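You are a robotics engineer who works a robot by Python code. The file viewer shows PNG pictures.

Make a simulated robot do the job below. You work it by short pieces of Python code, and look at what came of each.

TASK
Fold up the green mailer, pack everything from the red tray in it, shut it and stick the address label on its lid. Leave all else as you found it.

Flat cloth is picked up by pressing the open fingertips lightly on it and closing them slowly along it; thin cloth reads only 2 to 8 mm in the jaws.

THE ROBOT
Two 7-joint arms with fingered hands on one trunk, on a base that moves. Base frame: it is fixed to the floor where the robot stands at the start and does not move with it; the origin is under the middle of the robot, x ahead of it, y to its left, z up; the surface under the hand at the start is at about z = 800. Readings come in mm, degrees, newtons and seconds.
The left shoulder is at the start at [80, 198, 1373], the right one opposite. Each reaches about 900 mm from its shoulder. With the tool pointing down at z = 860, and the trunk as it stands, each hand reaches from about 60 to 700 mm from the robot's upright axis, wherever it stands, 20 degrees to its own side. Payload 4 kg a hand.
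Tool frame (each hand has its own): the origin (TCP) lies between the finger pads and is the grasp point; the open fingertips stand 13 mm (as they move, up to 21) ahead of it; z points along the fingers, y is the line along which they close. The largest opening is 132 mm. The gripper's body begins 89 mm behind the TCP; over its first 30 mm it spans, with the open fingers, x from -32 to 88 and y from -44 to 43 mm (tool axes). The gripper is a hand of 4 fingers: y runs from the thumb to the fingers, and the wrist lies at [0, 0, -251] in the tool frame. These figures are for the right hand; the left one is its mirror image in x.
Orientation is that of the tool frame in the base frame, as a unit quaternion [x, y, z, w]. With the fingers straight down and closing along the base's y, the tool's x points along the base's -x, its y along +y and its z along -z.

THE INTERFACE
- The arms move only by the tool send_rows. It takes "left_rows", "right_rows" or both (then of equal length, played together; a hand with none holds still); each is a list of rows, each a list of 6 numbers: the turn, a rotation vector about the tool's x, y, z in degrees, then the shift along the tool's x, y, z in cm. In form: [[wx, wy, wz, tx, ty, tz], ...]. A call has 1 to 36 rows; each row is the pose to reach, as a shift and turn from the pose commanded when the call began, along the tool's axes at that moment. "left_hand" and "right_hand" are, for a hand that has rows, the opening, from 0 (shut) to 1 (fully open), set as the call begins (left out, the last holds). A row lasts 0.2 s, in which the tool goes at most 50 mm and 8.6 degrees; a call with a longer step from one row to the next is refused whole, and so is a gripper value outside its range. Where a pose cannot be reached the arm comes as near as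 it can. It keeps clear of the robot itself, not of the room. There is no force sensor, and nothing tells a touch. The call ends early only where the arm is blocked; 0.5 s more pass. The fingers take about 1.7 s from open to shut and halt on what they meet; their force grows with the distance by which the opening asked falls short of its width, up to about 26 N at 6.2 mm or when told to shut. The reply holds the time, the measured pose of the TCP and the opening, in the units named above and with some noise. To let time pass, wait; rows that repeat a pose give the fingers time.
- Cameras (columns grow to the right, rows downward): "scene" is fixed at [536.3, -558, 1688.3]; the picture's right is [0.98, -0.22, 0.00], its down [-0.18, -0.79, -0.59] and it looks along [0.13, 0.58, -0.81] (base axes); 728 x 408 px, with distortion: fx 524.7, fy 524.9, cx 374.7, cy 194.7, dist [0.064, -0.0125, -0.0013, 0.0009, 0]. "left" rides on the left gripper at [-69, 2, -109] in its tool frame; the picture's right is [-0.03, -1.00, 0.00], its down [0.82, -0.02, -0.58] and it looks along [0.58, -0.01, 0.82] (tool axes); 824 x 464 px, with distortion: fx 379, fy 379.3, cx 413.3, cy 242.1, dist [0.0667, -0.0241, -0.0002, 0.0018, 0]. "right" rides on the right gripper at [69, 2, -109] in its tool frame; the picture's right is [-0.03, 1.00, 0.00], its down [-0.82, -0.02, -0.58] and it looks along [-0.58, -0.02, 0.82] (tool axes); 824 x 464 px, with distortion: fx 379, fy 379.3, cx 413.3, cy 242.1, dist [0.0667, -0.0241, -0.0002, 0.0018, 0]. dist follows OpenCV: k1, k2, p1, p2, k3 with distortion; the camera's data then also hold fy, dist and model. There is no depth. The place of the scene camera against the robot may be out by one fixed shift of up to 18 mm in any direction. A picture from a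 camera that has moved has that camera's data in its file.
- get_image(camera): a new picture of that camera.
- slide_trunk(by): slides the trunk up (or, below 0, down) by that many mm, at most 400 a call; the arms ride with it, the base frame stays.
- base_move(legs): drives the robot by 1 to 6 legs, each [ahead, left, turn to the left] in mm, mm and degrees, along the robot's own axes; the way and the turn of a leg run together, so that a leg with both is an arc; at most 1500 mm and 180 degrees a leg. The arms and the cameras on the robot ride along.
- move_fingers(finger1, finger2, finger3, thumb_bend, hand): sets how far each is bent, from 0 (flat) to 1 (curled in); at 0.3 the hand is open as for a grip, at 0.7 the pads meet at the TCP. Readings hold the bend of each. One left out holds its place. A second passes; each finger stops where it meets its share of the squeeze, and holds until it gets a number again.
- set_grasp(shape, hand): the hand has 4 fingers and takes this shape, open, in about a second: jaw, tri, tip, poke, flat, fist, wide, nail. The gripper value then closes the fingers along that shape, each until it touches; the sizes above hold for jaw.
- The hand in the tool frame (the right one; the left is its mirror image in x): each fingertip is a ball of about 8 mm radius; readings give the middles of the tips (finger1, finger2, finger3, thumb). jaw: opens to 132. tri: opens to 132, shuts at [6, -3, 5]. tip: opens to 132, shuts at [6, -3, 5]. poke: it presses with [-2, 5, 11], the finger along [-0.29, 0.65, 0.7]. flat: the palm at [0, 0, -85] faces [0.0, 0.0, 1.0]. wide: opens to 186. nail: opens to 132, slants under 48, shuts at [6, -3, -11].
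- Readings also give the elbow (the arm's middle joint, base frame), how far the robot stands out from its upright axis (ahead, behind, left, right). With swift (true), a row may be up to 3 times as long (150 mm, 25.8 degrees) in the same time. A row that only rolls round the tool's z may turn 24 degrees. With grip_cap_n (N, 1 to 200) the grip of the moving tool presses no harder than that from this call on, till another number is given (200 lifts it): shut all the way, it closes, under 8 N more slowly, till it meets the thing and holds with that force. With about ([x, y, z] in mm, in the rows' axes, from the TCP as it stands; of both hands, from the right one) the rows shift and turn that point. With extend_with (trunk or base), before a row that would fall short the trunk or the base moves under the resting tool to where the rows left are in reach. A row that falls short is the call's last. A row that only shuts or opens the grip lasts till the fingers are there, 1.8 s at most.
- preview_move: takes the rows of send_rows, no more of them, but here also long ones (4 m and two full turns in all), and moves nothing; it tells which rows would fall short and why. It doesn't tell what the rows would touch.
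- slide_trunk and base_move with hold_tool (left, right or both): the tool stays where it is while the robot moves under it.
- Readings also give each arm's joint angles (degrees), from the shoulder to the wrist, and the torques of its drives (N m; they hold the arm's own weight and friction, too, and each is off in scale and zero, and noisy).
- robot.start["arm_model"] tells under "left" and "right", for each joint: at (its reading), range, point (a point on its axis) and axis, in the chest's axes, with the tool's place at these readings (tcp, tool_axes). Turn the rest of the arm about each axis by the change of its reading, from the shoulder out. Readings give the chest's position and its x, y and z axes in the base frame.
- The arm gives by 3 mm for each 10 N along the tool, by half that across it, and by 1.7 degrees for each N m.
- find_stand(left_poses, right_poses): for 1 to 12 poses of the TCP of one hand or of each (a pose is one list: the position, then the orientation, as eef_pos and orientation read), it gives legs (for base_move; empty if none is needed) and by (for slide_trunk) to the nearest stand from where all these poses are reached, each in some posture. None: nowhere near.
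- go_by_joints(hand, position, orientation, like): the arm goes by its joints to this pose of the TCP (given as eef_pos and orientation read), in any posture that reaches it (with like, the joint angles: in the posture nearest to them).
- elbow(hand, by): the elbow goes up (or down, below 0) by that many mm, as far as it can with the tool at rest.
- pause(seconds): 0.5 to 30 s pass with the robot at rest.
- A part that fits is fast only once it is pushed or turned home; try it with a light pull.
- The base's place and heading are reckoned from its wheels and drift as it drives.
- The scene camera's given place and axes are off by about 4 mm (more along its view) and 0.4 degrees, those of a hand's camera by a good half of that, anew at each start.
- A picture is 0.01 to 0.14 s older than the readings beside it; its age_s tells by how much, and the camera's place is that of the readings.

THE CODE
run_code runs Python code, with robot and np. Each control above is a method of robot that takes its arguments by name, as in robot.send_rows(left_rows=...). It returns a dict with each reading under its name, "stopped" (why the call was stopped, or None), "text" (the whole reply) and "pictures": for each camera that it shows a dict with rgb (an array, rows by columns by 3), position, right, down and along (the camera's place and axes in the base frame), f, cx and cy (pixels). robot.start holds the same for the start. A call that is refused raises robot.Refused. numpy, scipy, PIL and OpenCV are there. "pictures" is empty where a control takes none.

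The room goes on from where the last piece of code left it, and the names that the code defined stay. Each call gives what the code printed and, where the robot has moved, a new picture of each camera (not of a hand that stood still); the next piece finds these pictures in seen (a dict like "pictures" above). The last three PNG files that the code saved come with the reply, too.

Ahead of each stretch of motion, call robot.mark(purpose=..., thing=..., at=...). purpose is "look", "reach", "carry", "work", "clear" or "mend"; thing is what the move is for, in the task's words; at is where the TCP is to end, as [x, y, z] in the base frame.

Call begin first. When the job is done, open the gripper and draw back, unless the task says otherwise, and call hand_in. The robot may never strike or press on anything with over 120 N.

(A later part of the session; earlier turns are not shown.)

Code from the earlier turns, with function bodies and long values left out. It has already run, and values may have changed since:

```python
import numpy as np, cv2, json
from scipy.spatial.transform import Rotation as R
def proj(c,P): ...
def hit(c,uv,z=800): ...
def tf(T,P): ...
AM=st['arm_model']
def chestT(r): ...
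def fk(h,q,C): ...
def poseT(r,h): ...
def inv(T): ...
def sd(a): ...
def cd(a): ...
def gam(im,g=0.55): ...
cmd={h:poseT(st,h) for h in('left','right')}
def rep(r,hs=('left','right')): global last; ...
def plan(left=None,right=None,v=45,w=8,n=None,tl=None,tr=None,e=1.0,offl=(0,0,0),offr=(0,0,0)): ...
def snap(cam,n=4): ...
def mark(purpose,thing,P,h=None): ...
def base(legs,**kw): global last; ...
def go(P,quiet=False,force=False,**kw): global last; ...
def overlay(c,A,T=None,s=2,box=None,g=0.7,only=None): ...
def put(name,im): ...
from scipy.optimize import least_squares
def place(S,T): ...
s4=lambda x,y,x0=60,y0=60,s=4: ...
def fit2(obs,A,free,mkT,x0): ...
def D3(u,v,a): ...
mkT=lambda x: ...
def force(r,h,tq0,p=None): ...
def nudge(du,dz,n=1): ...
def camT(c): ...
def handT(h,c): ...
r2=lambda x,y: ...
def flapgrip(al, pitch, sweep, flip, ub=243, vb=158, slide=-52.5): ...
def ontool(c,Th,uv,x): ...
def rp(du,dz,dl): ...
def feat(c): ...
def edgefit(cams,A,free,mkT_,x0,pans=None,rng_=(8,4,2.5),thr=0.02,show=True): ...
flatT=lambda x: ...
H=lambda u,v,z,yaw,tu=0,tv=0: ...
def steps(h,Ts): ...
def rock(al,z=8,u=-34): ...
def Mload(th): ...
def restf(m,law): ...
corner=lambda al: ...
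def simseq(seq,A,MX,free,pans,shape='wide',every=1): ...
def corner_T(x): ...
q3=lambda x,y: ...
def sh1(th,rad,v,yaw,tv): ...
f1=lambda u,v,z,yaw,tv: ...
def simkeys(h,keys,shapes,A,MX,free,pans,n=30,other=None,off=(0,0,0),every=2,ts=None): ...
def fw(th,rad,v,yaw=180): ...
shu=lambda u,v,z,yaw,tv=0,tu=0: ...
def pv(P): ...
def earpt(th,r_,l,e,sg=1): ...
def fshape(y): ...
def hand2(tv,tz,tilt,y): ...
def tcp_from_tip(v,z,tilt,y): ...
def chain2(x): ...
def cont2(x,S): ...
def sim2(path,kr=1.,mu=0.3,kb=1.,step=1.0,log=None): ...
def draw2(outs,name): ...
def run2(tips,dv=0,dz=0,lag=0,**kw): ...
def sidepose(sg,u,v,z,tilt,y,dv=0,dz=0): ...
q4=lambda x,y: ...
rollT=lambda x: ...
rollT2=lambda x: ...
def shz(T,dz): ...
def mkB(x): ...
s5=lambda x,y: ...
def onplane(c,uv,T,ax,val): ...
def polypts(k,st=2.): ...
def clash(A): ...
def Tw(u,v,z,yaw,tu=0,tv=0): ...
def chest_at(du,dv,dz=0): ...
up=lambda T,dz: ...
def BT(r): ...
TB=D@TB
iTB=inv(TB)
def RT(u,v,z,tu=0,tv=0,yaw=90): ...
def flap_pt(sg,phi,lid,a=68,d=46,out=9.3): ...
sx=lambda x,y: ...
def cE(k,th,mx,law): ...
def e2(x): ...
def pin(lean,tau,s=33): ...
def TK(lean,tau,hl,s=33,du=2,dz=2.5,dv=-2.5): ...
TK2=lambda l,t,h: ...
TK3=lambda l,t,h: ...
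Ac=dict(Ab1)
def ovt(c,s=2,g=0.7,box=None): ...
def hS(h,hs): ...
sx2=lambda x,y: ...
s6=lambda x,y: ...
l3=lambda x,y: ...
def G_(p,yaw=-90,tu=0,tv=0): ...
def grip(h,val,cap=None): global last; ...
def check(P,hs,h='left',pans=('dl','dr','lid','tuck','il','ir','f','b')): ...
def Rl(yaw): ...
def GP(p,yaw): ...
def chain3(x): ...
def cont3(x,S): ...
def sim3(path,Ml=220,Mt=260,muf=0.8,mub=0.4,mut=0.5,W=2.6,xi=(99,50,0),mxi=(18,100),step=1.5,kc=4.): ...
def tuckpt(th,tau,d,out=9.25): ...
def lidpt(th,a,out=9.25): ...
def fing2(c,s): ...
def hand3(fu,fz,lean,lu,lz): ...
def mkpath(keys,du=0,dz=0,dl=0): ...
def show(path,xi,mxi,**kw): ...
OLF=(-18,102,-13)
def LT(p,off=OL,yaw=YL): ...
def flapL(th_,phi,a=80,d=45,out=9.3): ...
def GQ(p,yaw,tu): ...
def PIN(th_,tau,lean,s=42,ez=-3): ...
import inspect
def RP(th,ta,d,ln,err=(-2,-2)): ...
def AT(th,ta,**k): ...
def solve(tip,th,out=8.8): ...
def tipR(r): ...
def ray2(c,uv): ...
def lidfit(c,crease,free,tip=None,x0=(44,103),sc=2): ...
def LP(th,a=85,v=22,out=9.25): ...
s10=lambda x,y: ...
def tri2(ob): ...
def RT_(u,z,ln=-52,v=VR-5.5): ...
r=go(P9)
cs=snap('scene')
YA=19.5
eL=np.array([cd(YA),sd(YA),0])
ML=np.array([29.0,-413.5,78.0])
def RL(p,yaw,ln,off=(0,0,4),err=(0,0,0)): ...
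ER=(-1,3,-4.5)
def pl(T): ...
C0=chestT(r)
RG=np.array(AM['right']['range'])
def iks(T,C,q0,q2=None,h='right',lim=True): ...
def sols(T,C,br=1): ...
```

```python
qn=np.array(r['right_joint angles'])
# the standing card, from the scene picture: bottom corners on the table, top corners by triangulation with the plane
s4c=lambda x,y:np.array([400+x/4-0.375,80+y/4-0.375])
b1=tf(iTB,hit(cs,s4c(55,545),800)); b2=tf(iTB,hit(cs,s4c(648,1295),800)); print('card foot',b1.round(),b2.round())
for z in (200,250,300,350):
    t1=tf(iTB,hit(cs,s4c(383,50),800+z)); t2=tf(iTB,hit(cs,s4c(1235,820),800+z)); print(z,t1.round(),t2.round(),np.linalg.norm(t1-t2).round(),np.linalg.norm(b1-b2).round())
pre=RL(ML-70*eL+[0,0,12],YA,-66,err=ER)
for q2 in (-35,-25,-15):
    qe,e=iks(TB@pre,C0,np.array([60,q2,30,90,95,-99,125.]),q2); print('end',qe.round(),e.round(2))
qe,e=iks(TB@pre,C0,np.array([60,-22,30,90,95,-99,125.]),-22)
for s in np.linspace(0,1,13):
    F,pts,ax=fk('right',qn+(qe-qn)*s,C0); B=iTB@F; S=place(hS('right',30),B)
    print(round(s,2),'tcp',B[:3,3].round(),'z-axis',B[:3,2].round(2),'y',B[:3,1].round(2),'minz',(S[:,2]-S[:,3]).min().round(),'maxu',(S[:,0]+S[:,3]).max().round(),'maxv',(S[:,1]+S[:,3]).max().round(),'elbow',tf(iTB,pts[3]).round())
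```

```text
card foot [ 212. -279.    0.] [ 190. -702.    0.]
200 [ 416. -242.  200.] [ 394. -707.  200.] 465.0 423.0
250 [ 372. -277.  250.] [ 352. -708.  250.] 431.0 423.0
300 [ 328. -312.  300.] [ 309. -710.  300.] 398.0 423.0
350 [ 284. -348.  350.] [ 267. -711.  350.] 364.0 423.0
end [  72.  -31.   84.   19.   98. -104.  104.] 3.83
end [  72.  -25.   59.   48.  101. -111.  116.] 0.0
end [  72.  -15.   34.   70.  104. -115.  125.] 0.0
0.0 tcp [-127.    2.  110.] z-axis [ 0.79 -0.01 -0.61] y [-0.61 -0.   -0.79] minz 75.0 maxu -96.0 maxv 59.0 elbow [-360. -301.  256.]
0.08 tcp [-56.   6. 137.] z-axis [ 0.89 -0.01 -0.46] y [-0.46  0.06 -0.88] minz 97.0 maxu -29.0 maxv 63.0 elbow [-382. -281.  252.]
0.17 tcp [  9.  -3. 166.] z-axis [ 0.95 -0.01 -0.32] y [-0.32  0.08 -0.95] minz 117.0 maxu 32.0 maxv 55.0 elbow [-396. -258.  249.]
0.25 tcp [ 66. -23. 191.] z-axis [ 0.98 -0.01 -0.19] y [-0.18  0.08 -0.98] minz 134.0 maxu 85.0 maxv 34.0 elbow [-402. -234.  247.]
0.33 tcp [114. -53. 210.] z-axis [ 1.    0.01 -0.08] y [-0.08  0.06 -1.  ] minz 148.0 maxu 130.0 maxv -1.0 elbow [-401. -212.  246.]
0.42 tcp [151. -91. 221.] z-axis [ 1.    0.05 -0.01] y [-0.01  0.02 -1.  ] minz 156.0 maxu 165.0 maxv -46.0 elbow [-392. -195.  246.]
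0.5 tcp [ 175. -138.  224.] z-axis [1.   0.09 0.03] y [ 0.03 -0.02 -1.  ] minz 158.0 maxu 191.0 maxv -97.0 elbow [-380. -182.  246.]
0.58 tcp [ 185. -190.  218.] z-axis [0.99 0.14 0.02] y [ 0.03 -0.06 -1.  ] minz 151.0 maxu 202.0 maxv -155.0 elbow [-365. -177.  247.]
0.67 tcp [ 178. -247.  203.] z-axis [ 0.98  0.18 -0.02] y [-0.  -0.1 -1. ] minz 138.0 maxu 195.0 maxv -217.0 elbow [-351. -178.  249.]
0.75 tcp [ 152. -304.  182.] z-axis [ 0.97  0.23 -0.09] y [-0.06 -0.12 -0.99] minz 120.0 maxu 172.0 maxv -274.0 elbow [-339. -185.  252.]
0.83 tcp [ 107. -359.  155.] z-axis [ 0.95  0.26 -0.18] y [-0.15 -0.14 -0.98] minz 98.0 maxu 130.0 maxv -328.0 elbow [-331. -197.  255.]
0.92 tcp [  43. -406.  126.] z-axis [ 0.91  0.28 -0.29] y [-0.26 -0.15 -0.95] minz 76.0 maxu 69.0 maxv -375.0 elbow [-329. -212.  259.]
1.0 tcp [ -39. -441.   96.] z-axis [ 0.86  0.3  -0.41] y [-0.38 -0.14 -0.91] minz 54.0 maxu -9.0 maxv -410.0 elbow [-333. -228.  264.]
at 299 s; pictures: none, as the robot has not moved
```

```python
midp=RL([-60,-135,175],0,-66)
P10=plan(left=[LT([0,19,104],OLF),LT([46,-8,138],OLF)],right=[RL([-112,-35,145],0,-56),midp],tl=[1,2],n=7,offl=OLF)
print(pv(P10))
for a,b in zip(P10['left'],P10['right']):
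    S=place(hS('right',50),iTB@b); SL=place(hS('left',102),iTB@a)
    dd=(np.linalg.norm(S[:,None,:3]-SL[None,:,:3],axis=2)-S[:,None,3]-SL[None,:,3]).min()
    print(tf(iTB@a,OLF).round(1),(iTB@b)[:3,3].round(1),'hands',dd.round())
pre=RL(ML-66*eL+[0,0,48],YA,-68,err=ER)
for q2m in (-50,-40):
  qm,e=iks(TB@midp,C0,qn,q2m); print('mid',qm.round(),e.round(2))
  qe,e=iks(TB@pre,C0,np.array([60,-22,30,90,95,-99,125.]),-25); print('end',qe.round(),e.round(2))
  for s in np.linspace(0,1,9):
    F,pts,ax=fk('right',qm+(qe-qm)*s,C0); B=iTB@F; S=place(hS('right',30),B)
    dd=(np.linalg.norm(S[:,None,:3]-SL[None,:,:3],axis=2)-S[:,None,3]-SL[None,:,3]).min()
    print(round(s,2),'tcp',B[:3,3].round(),'z-axis',B[:3,2].round(2),'minz',(S[:,2]-S[:,3]).min().round(),'maxu',(S[:,0]+S[:,3]).max().round(),'maxv',(S[:,1]+S[:,3]).max().round(),'hands',dd.round())
```

```text
every row is in reach
[-4.9 18.8 84.8] [-122.2   -8.   123.3] hands 89.0
[-2.6 17.2 96.4] [-117.4  -28.3  143. ] hands 99.0
[  1.4  14.6 106.7] [-109.8  -50.1  154.7] hands 108.0
[  9.7   9.6 116.2] [-99.6 -73.3 164.6] hands 118.0
[ 22.1   2.4 125.1] [-86.6 -97.9 172.1] hands 129.0
[ 37.9  -6.8 133. ] [ -70.9 -123.9  176.2] hands 139.0
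[ 45.2 -11.  136. ] [ -63.7 -135.   176.6] hands 143.0
mid [-43. -50.  -1. 142. 111.  55.  48.] 0.0
end [  72.  -25.   56.   58.  106. -115.  125.] 0.0
0.0 tcp [ -64. -135.  177.] z-axis [ 0.91 -0.   -0.41] minz 135.0 maxu -39.0 maxv -80.0 hands 139.0
0.12 tcp [ -10. -134.  198.] z-axis [ 0.98  0.01 -0.22] minz 144.0 maxu 9.0 maxv -81.0 hands 107.0
0.25 tcp [  37. -145.  217.] z-axis [ 1.    0.03 -0.06] minz 154.0 maxu 52.0 maxv -97.0 hands 104.0
0.38 tcp [  75. -169.  228.] z-axis [1.   0.08 0.04] minz 161.0 maxu 91.0 maxv -127.0 hands 119.0
0.5 tcp [ 101. -206.  228.] z-axis [0.99 0.14 0.08] minz 153.0 maxu 119.0 maxv -172.0 hands 155.0
0.62 tcp [ 109. -257.  216.] z-axis [0.98 0.21 0.05] minz 148.0 maxu 127.0 maxv -228.0 hands 206.0
0.75 tcp [  92. -317.  193.] z-axis [ 0.96  0.26 -0.05] minz 129.0 maxu 111.0 maxv -288.0 hands 263.0
0.88 tcp [  45. -382.  163.] z-axis [ 0.93  0.3  -0.2 ] minz 108.0 maxu 68.0 maxv -351.0 hands 325.0
1.0 tcp [ -36. -440.  132.] z-axis [ 0.87  0.31 -0.37] minz 88.0 maxu -7.0 maxv -409.0 hands 391.0
mid [-44. -44. -11. 147. 110.  56.  49.] 4.28
end [  72.  -25.   56.   58.  106. -115.  125.] 0.0
0.0 tcp [ -63. -134.  176.] z-axis [ 0.92 -0.01 -0.4 ] minz 134.0 maxu -38.0 maxv -78.0 hands 138.0
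0.12 tcp [ -10. -133.  196.] z-axis [ 0.98  0.   -0.22] minz 141.0 maxu 10.0 maxv -79.0 hands 105.0
0.25 tcp [  37. -143.  214.] z-axis [ 1.    0.03 -0.06] minz 151.0 maxu 52.0 maxv -95.0 hands 101.0
0.38 tcp [  76. -167.  224.] z-axis [1.   0.08 0.04] minz 156.0 maxu 92.0 maxv -125.0 hands 116.0
0.5 tcp [ 102. -204.  223.] z-axis [0.99 0.14 0.08] minz 148.0 maxu 120.0 maxv -170.0 hands 152.0
0.62 tcp [ 110. -255.  211.] z-axis [0.98 0.21 0.04] minz 143.0 maxu 129.0 maxv -227.0 hands 204.0
0.75 tcp [  94. -317.  189.] z-axis [ 0.96  0.26 -0.06] minz 126.0 maxu 112.0 maxv -287.0 hands 262.0
0.88 tcp [  46. -382.  161.] z-axis [ 0.93  0.3  -0.2 ] minz 106.0 maxu 69.0 maxv -352.0 hands 324.0
1.0 tcp [ -36. -440.  132.] z-axis [ 0.87  0.31 -0.37] minz 88.0 maxu -7.0 maxv -409.0 hands 391.0
at 299 s; pictures: scene
```

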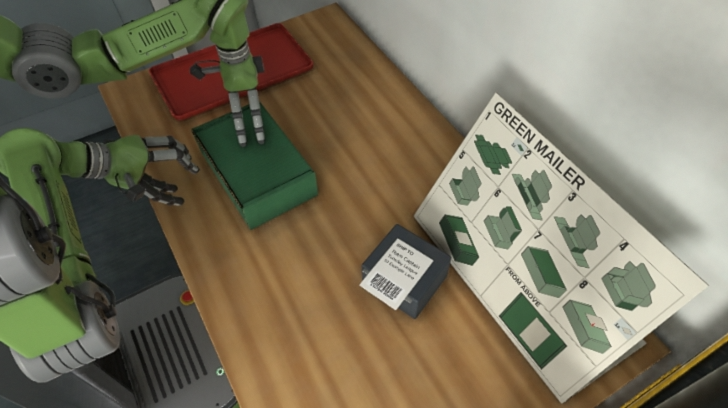

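```python
midp=RL([-48,-135,175],0,-66)
P10=plan(left=[LT([0,19,104],OLF),LT([46,-8,138],OLF)],right=[RL([-110,-35,147],0,-56),midp],tl=[1,2],n=7,offl=OLF)
mark('clear','mailer lid',P10,'left')
r=go(P10,right_hand=36/186)
T=TB@pre
robot.mark(purpose='reach',thing='address label',at=[float(round(x)) for x in T[:3,3]])
r=robot.go_by_joints(hand='right',position=T[:3,3].round(1).tolist(),orientation=R.from_matrix(T[:3,:3]).as_quat().tolist(),like=[72,-25,56,58,106,-115,125])
print(r['text'][:200]); cmd['right']=T; rep(r)
cs=snap('scene'); cr=snap('right'); cl=snap('left')
put('a.png',cv2.resize(gam(cs['rgb'],0.7)[60:240,170:340],None,fx=6,fy=6,interpolation=cv2.INTER_CUBIC))
put('b.png',cv2.resize(gam(cr['rgb'],0.8),None,fx=2,fy=2,interpolation=cv2.INTER_CUBIC))
put('c.png',overlay(cl,Ac,s=2,only=['lid','f','orr','ol']))
```

```text
t 301.1 stopped None chest [51.4, 48.5, 1345.5]
left box [100.1  80.6 122.4] err [ 0.   3.8 -0.6] [ 0.6  0.4 -0.4] w 185.5 q [-15  -5  62  51 127 138  32] tq [-1.15, 13.35, 13.63, 7.05, 0.06, -0.11, 0.34]
   tips [[44.9, -7.1, 134.2], [78.1, -20.3, 133.8], [155.7, 168.5, 136.3], [120.8, 181.2, 137.4]]
right box [ -52.9 -130.9  173.5] err [-1.2  4.1 -3.1] [-0.5  0.2 -0.3] w 36.7 q [-42 -59  18 132 112  54  48] tq [0.35, -4.99, 4.19, 6.63, -0.65, -0.58, 0.04]
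   tips [[-59.4, -149.6, 146.8], [-59.7, -113.3, 146.8], [-38.5, -113.1, 193.3], [-38.6, -148.5, 194.9]]
clock: 305.7
left_eef_pos: [506.8, 291.9, 921.9]
left_orientation: [1.0, -0.006, -0.004, -0.004]
left_width: 185.5
left_shape: wide
left_bend: [0.02, 0.02, 0.02, 0.0]
left_fingertips: [[-17.8, 102.1, 
t 305.7 stopped None chest [53.0, 47.6, 1350.0]
left box [ 99.   79.5 121.9] err [-1.1  2.6 -1.1] [ 0.6  0.3 -0.4] w 185.5 q [-15  -5  61  52 127 138  33] tq [-0.8, 13.14, 14.06, 6.78, 0.03, -0.09, 0.36]
   tips [[43.7, -8.3, 133.6], [76.9, -21.4, 133.3], [154.6, 167.3, 135.9], [119.7, 180.1, 136.9]]
right box [ -34.9 -439.8  130.9] err [ 0.8 -0.  -1.1] [ 0.  -0.2 -0. ] w 36.3 q [  73  -21   46   67  107 -117  128] tq [0.18, 6.17, 11.18, 5.87, 0.93, 0.67, 0.0]
   tips [[-33.9, -459.1, 105.5], [-45.9, -424.8, 105.3], [-26.9, -417.5, 153.3], [-14.8, -452.6, 153.0]]
at 306 s; pictures: scene, right, left, a.png, b.png, c.png
```

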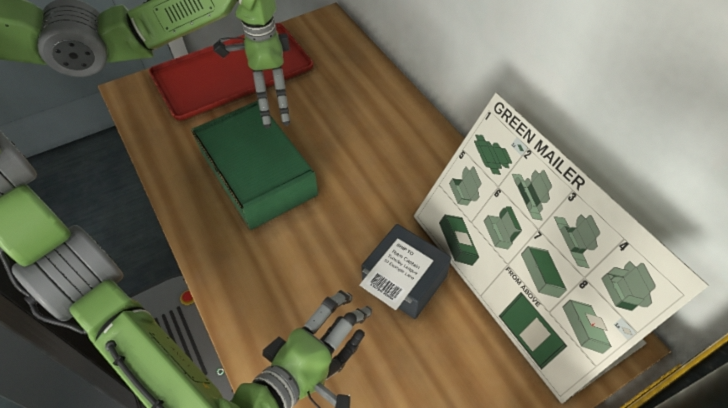

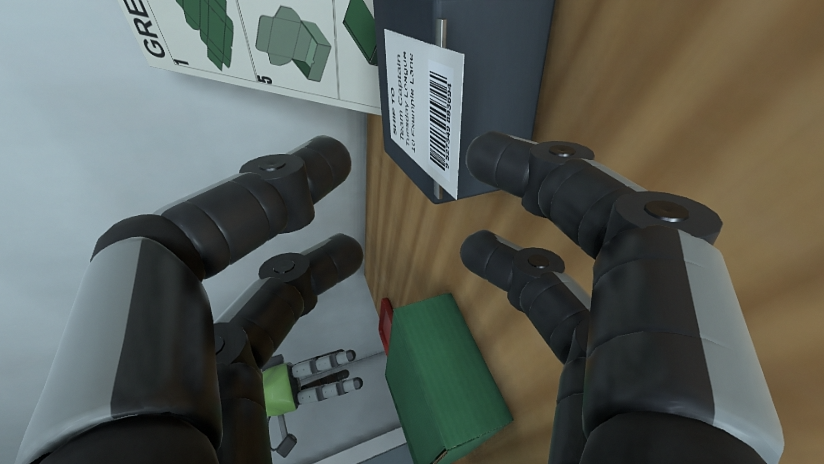

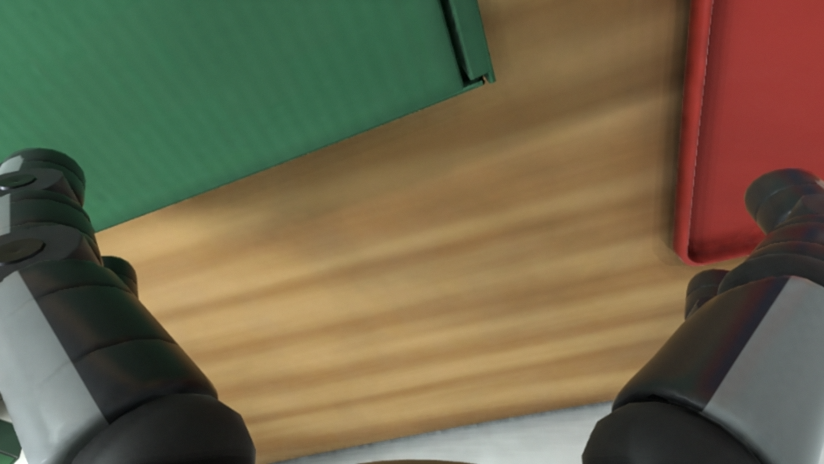

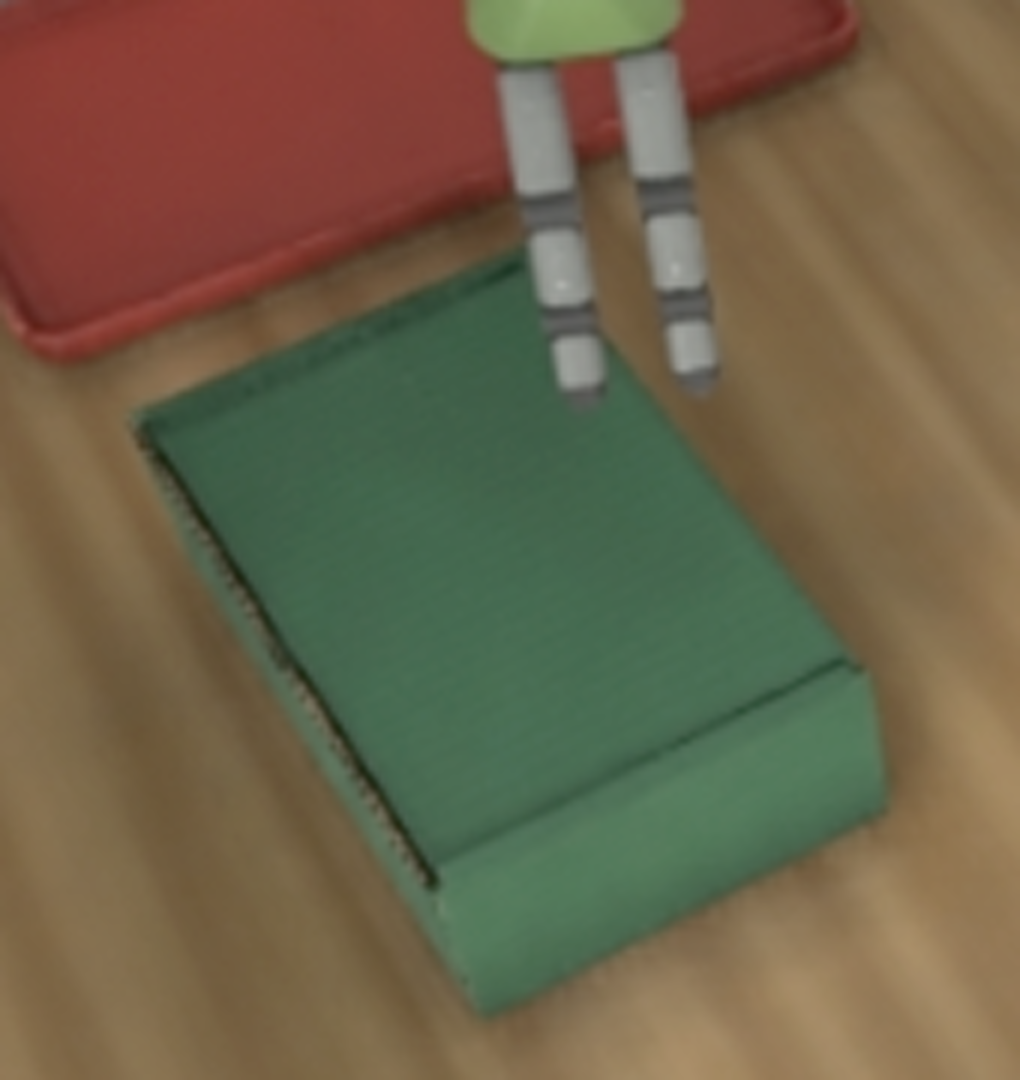

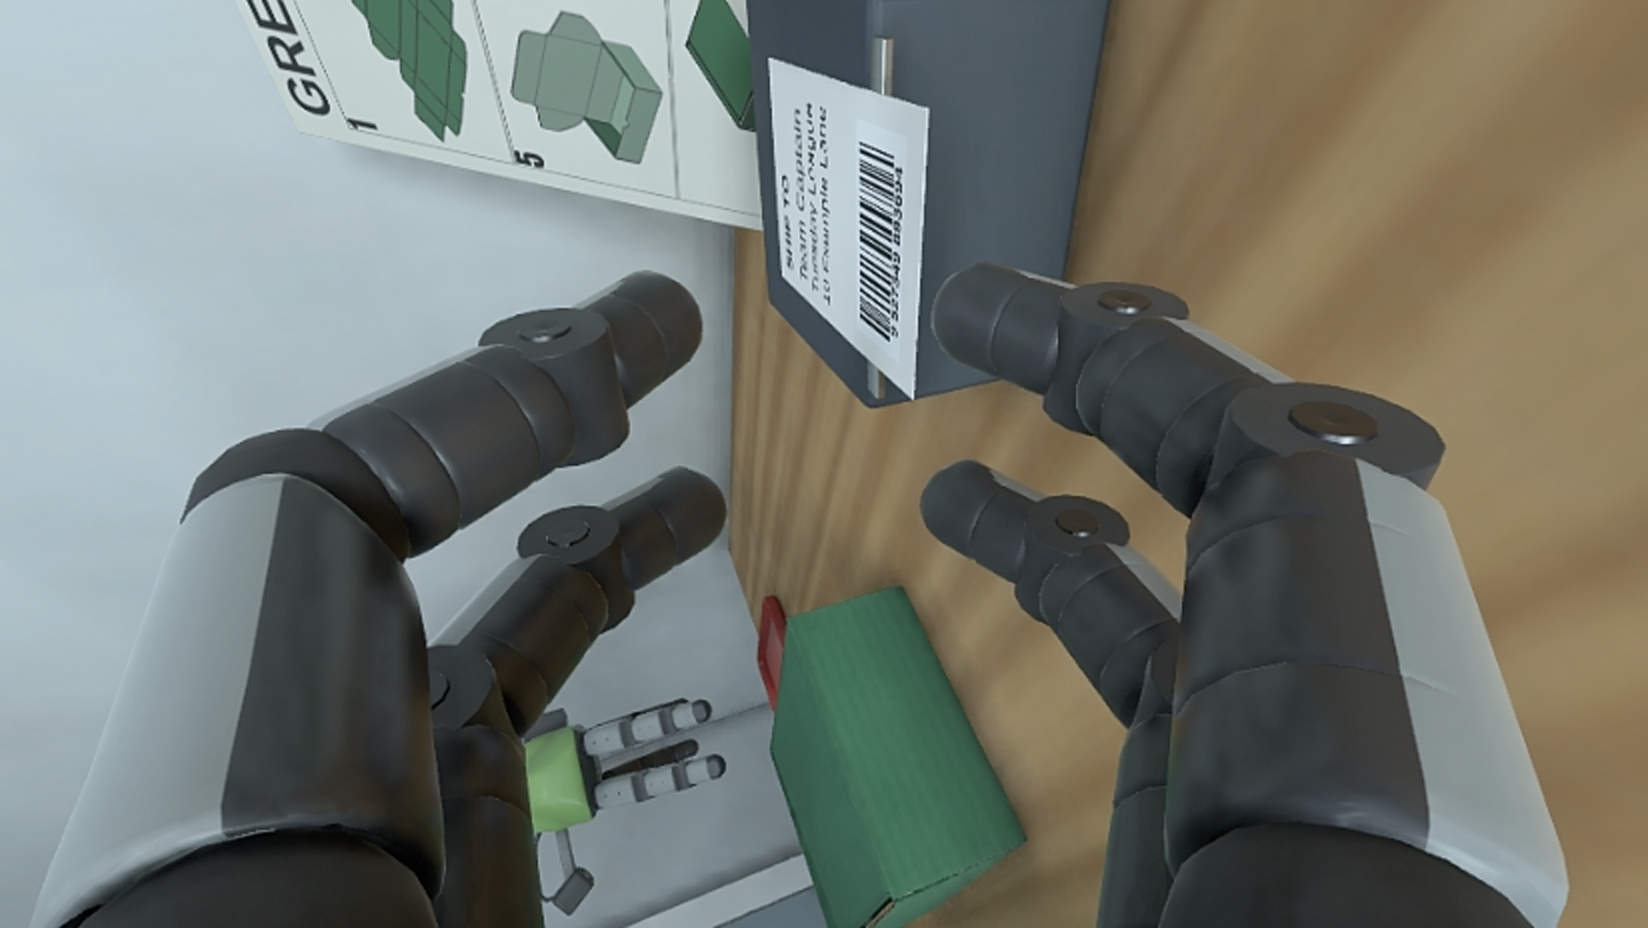

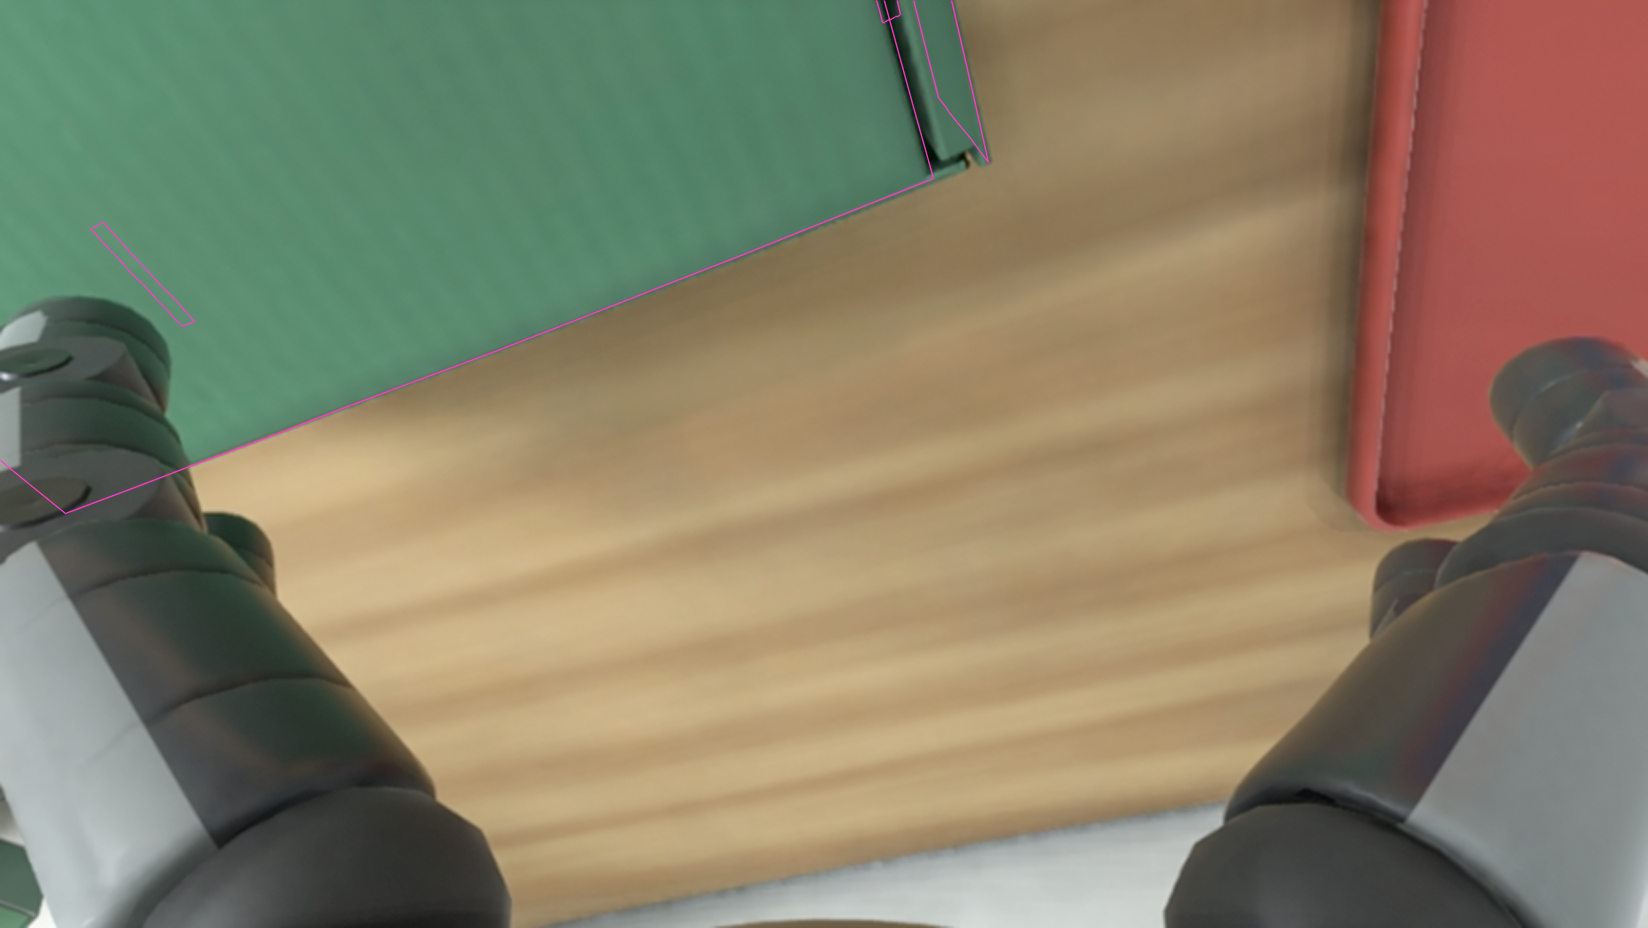

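```python
px={'A':(915,399),'B':(929,108),'C':(781,276),'D':(768,58)}
LOC={'A':(0,38,0),'B':(0,-38,0),'C':(114,38,0),'D':(114,-38,0)}
def labT(x): 
    T=np.eye(4); T[:3,:3]=R.from_euler('ZYX',x[3:6],degrees=True).as_matrix(); T[:3,3]=x[:3]; return T
def labfit(obs,x0,flat=False):
    def res(x):
        T=TB@labT(x); o=[]
        for c,k,uv in obs:
            W=tf(T,LOC[k]); o+=list((proj(c,W)-np.array(uv))*np.linalg.norm(W-c['position'])/c['f']*(0.4 if c['f']>500 else 1))
        if flat: o+=[x[4]*3,x[5]*3]
        return o
    s=least_squares(res,x0); print('label',s.x.round(1),'res',np.round(s.fun,1)); return s.x
o1=[(cr,k,(np.array(v)+0.5)/2-0.5) for k,v in px.items()]
o2=[(cs,k,s10(*uv)) for k,uv in dict(A=(141,753),B=(508,1006),C=(524,281),D=(887,505)).items()]
x0=[29,-413.5,78,19.5,0,0]
labfit(o1,x0); labfit(o1,x0,True); xl=labfit(o1+o2,x0,True); labfit(o1+o2,x0)
for k,v in px.items(): print(k,tf(iTB,hit(cr,np.array(v)/2,878)).round(1))
put('a.png',cv2.resize(gam(cr['rgb'],0.8)[0:220,360:560],None,fx=6,fy=6,interpolation=cv2.INTER_CUBIC))
```

```text
label [  31.5 -414.6   76.5   19.8   -0.9    0. ] res [-0.1 -0.1  0.1  0.1  0.1  0.1 -0.1 -0.1]
label [ 3.040e+01 -4.156e+02  7.780e+01  1.990e+01 -2.000e-01 -0.000e+00] res [-0.6  0.4 -0.5 -0.2  0.7  0.3  0.4 -0.3 -0.7 -0. ]
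label [ 2.940e+01 -4.159e+02  7.820e+01  1.980e+01 -2.000e-01 -0.000e+00] res [-0.5  0.9 -0.4  0.1  0.6  0.5  0.3 -0.3  0.9  0.3  1.1 -0.1  0.6  0.5
  0.3  0.1 -0.7 -0. ]
label [  29.7 -415.6   77.5   19.8   -0.8   -0. ] res [-0.   0.8  0.2  0.2  0.2  0.5 -0.1 -0.3  0.9  0.3  1.1 -0.2  0.7  0.3
  0.4 -0.1]
A [  16.  -381.6   78. ]
B [  41.8 -451.8   78. ]
C [ 126.5 -339.5   78. ]
D [ 151.7 -411.4   78. ]
at 306 s; pictures: a.png
```

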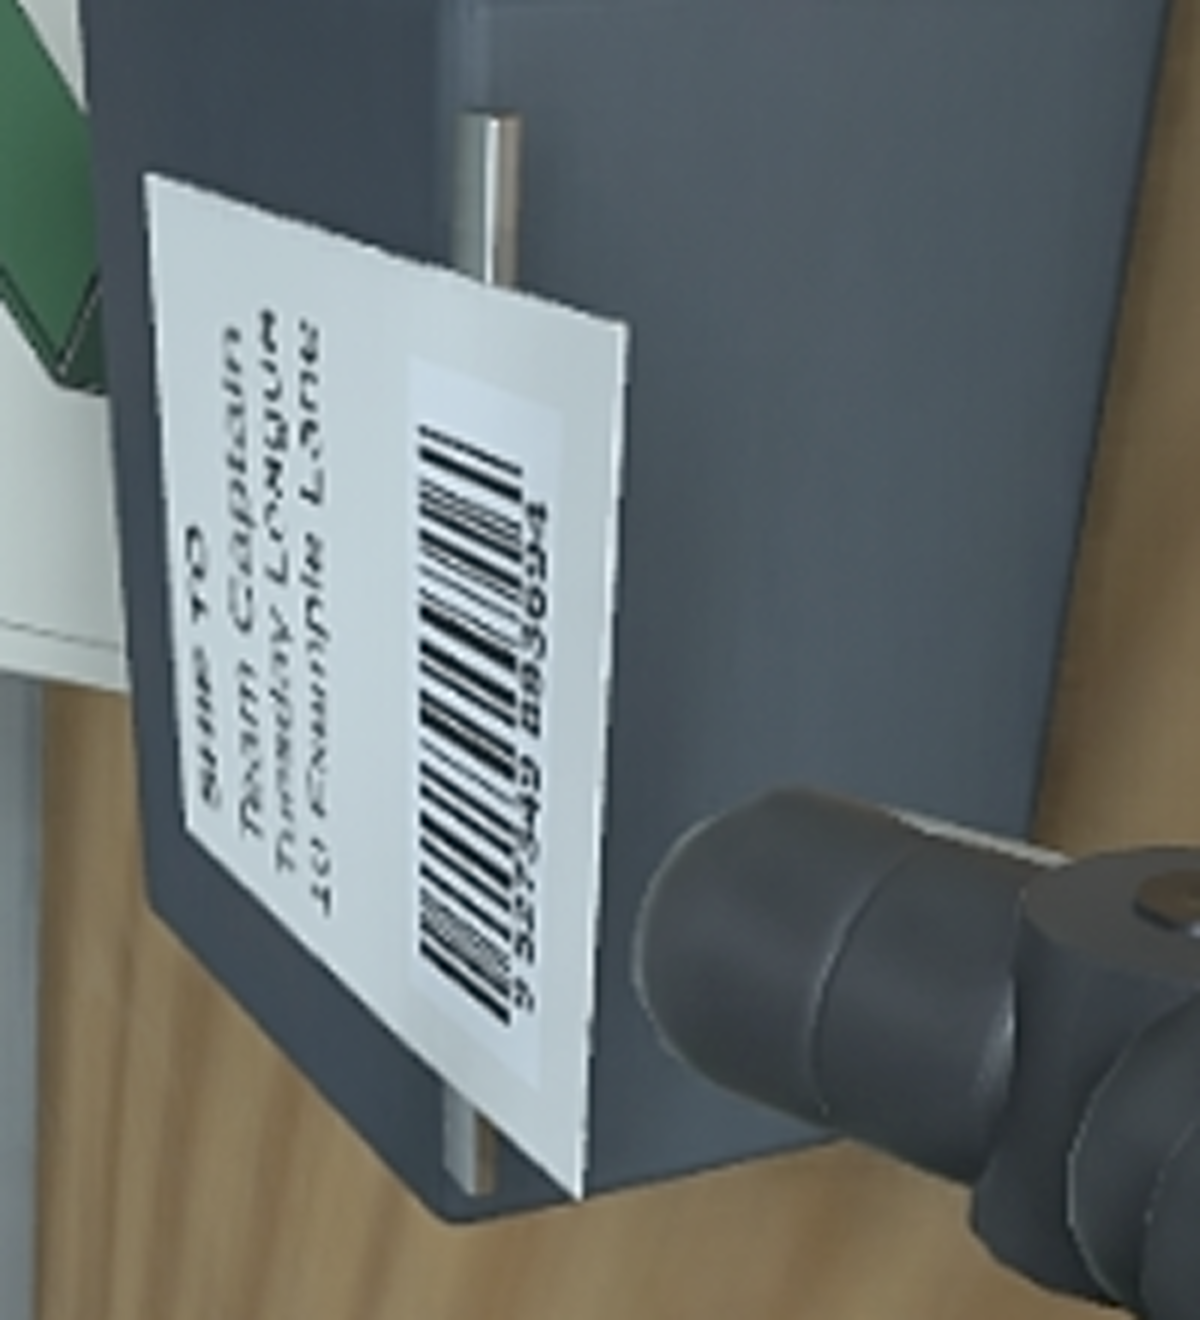

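```python
ML=np.array([30.5,-415.5,77.3]); YA=19.8; eL=np.array([cd(YA),sd(YA),0]); nL=np.array([-sd(YA),cd(YA),0])
for z in (73,75): print('bar',z,((tf(iTB,hit(cr,(442.8,19),800+z))-ML)@eL).round(1),((tf(iTB,hit(cr,(439.5,198),800+z))-ML)@eL).round(1))
ER=(0.5,0,-1)
P11=plan(right=[RL(ML-28*eL+[0,0,8],YA,-70,err=ER),RL(ML+13*eL,YA,-70,err=ER)],tr=[1.1,1],n=7)
mark('reach','address label',P11)
r=go(P11)
tips=tf(iTB@poseT(r,'right'),r['right_fingertips'])-ML; print(np.c_[tips@eL,tips@nL,tips[:,2]].round(1))
tqR2=np.array(r['right_joint torques'])
cr=snap('right')
put('b.png',cv2.resize(gam(cr['rgb'],0.8),None,fx=2,fy=2,interpolation=cv2.INTER_CUBIC))
```

```text
bar 73 32.5 32.2
bar 75 28.3 28.1
t 307.6 stopped None chest [53.0, 47.8, 1350.0]
right box [  37.7 -411.7   79.5] err [-1.   0.7 -0.2] [-0.1  0.2 -0. ] w 36.3 q [ 60 -15  37  60 100 -96 114] tq [0.32, 7.45, 10.52, 5.4, 0.93, 0.39, 0.02]
   tips [[39.5, -430.7, 54.0], [27.3, -396.5, 53.7], [45.1, -389.6, 102.3], [57.3, -424.6, 101.9]]
[[  3.4 -17.4 -23.3]
 [  3.4  18.9 -23.6]
 [ 22.5  19.5  25. ]
 [ 22.1 -17.6  24.6]]
at 308 s; pictures: scene, right, b.png
```

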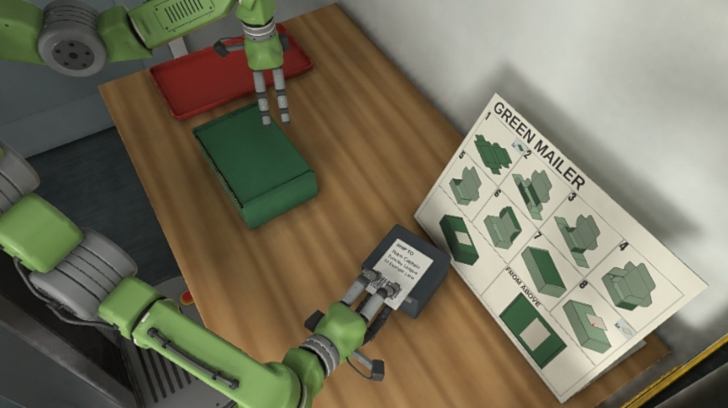

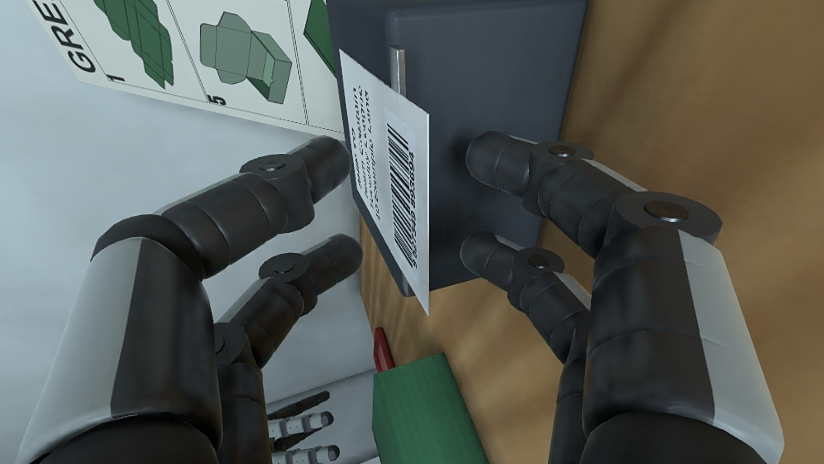

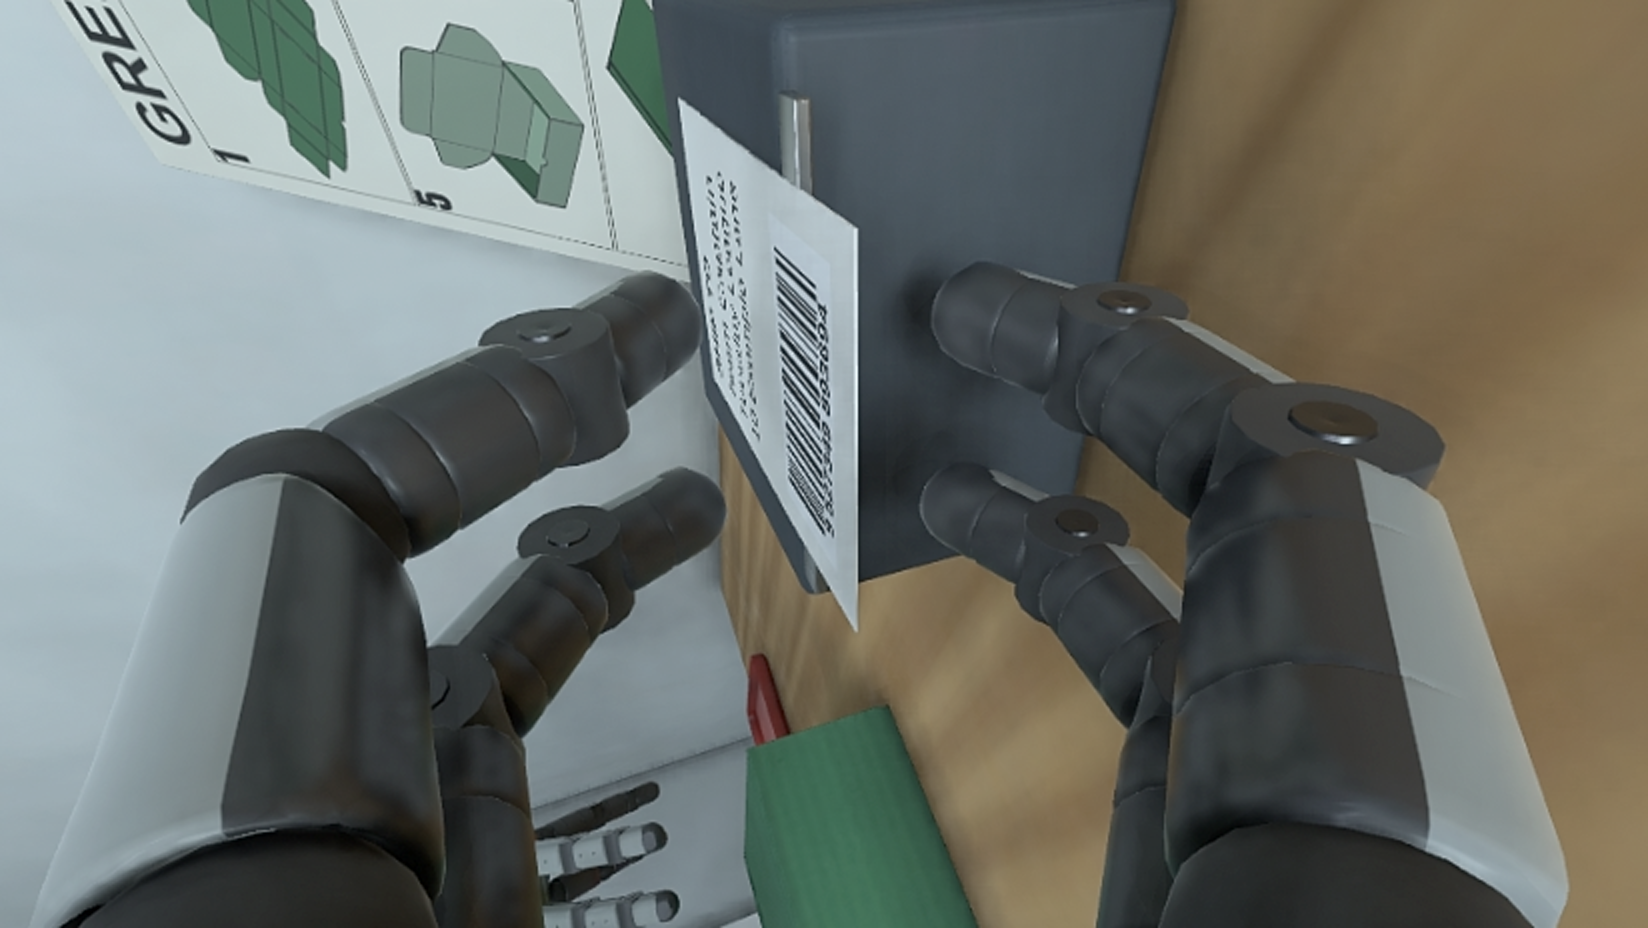

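```python
px={'A':(857,632),'B':(857,229),'D':(679,97)}
o3=[(cr,k,(np.array(v)+0.5)/2-0.5) for k,v in px.items()]
xl=labfit(o3,[30.5,-415.5,77.3,19.8,0,0],True); xl2=labfit(o3+o1,[30.5,-415.5,77.3,19.8,0,0])
for x in (xl,xl2): print(tf(inv(TB@labT(x))@poseT(r,'right'),[[0,0,4],[0,8,5],[0,-8,5]]).round(1))
```

```text
label [ 3.110e+01 -4.147e+02  7.720e+01  1.960e+01 -1.000e-01 -0.000e+00] res [-0.2  0.2 -0.4 -0.1  0.5 -0.1 -0.4 -0.1]
label [ 3.130e+01 -4.147e+02  7.670e+01  1.970e+01 -8.000e-01  1.000e-01] res [ 0.2 -0.   0.1 -0.3 -0.3  0.3 -0.4  0.1  0.   0.2  0.2 -0.   0.2 -0.3]
[[11.   0.7  0.8]
 [ 9.2  0.7 -7. ]
 [14.8  0.7  8. ]]
[[10.8  0.7  1.2]
 [ 8.9  0.6 -6.6]
 [14.6  0.7  8.3]]
at 308 s; pictures: none, as the robot has not moved
```

```python
r=grip('right',0.0,15); rep(r,('right',)); print(r['right_fingertips'],force(r,'right',tqR2))
cr0=snap('right')
put('a.png',cv2.resize(gam(cr0['rgb'],0.8),None,fx=2,fy=2,interpolation=cv2.INTER_CUBIC))
P12=plan(right=[RL(ML+11*eL+[0,0,15],YA,-70,err=ER),RL(ML+2*eL+[0,0,55],YA,-70,err=ER)],tr=[1,1.4],n=7)
mark('carry','address label',P12)
r=go(P12); print(r['right_fingertips'],force(r,'right',tqR2))
cr=snap('right'); cs=snap('scene',8)
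put('b.png',cv2.resize(gam(cr['rgb'],0.8),None,fx=2,fy=2,interpolation=cv2.INTER_CUBIC))
put('c.png',cv2.resize(gam(cs['rgb'],0.8)[210:330,345:465],None,fx=10,fy=10,interpolation=cv2.INTER_CUBIC))
```

```text
t 309.5 stopped None chest [52.8, 47.7, 1350.0]
right box [  37.4 -411.9   79.7] err [-1.2  0.5  0. ] [-0.1  0.2 -0. ] w 0.0 q [ 60 -15  37  60 100 -96 114] tq [-0.14, 7.36, 10.11, 5.24, 0.8, 0.48, -0.02]
   tips [[46.4, -428.0, 71.7], [34.4, -393.4, 70.9], [38.6, -392.1, 83.8], [51.3, -427.5, 85.4]]
[[18.2, 6.5, 5.6], [-18.4, 7.1, 6.2], [-18.2, -6.6, 5.9], [19.4, -8.0, 5.3]] (array([ 1.942763  ,  0.02026072, -1.27641336]), array([-0. , -0. , -0.1,  0.1, -0. ,  0. , -0. ]))
t 311.4 stopped None chest [53.1, 47.8, 1350.0]
right box [  28.1 -414.9  135. ] err [-0.2  1.1  0.3] [-0.1  0.2 -0. ] w 0.0 q [  62  -20   44   67  102 -103  125] tq [-0.08, 7.17, 11.29, 5.9, 1.05, 0.52, 0.02]
   tips [[36.6, -430.8, 128.5], [23.8, -397.2, 130.3], [28.5, -395.7, 140.2], [40.9, -431.3, 139.1]]
[[17.8, 5.2, 4.7], [-18.2, 3.7, 3.4], [-18.0, -7.2, 4.6], [19.7, -6.1, 4.6]] (array([0.66244606, 0.32976658, 0.81172464]), array([-0.1, -0.6,  0.4,  0.2, -0.1,  0. ,  0. ]))
at 311 s; pictures: scene, right, a.png, b.png, c.png
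```

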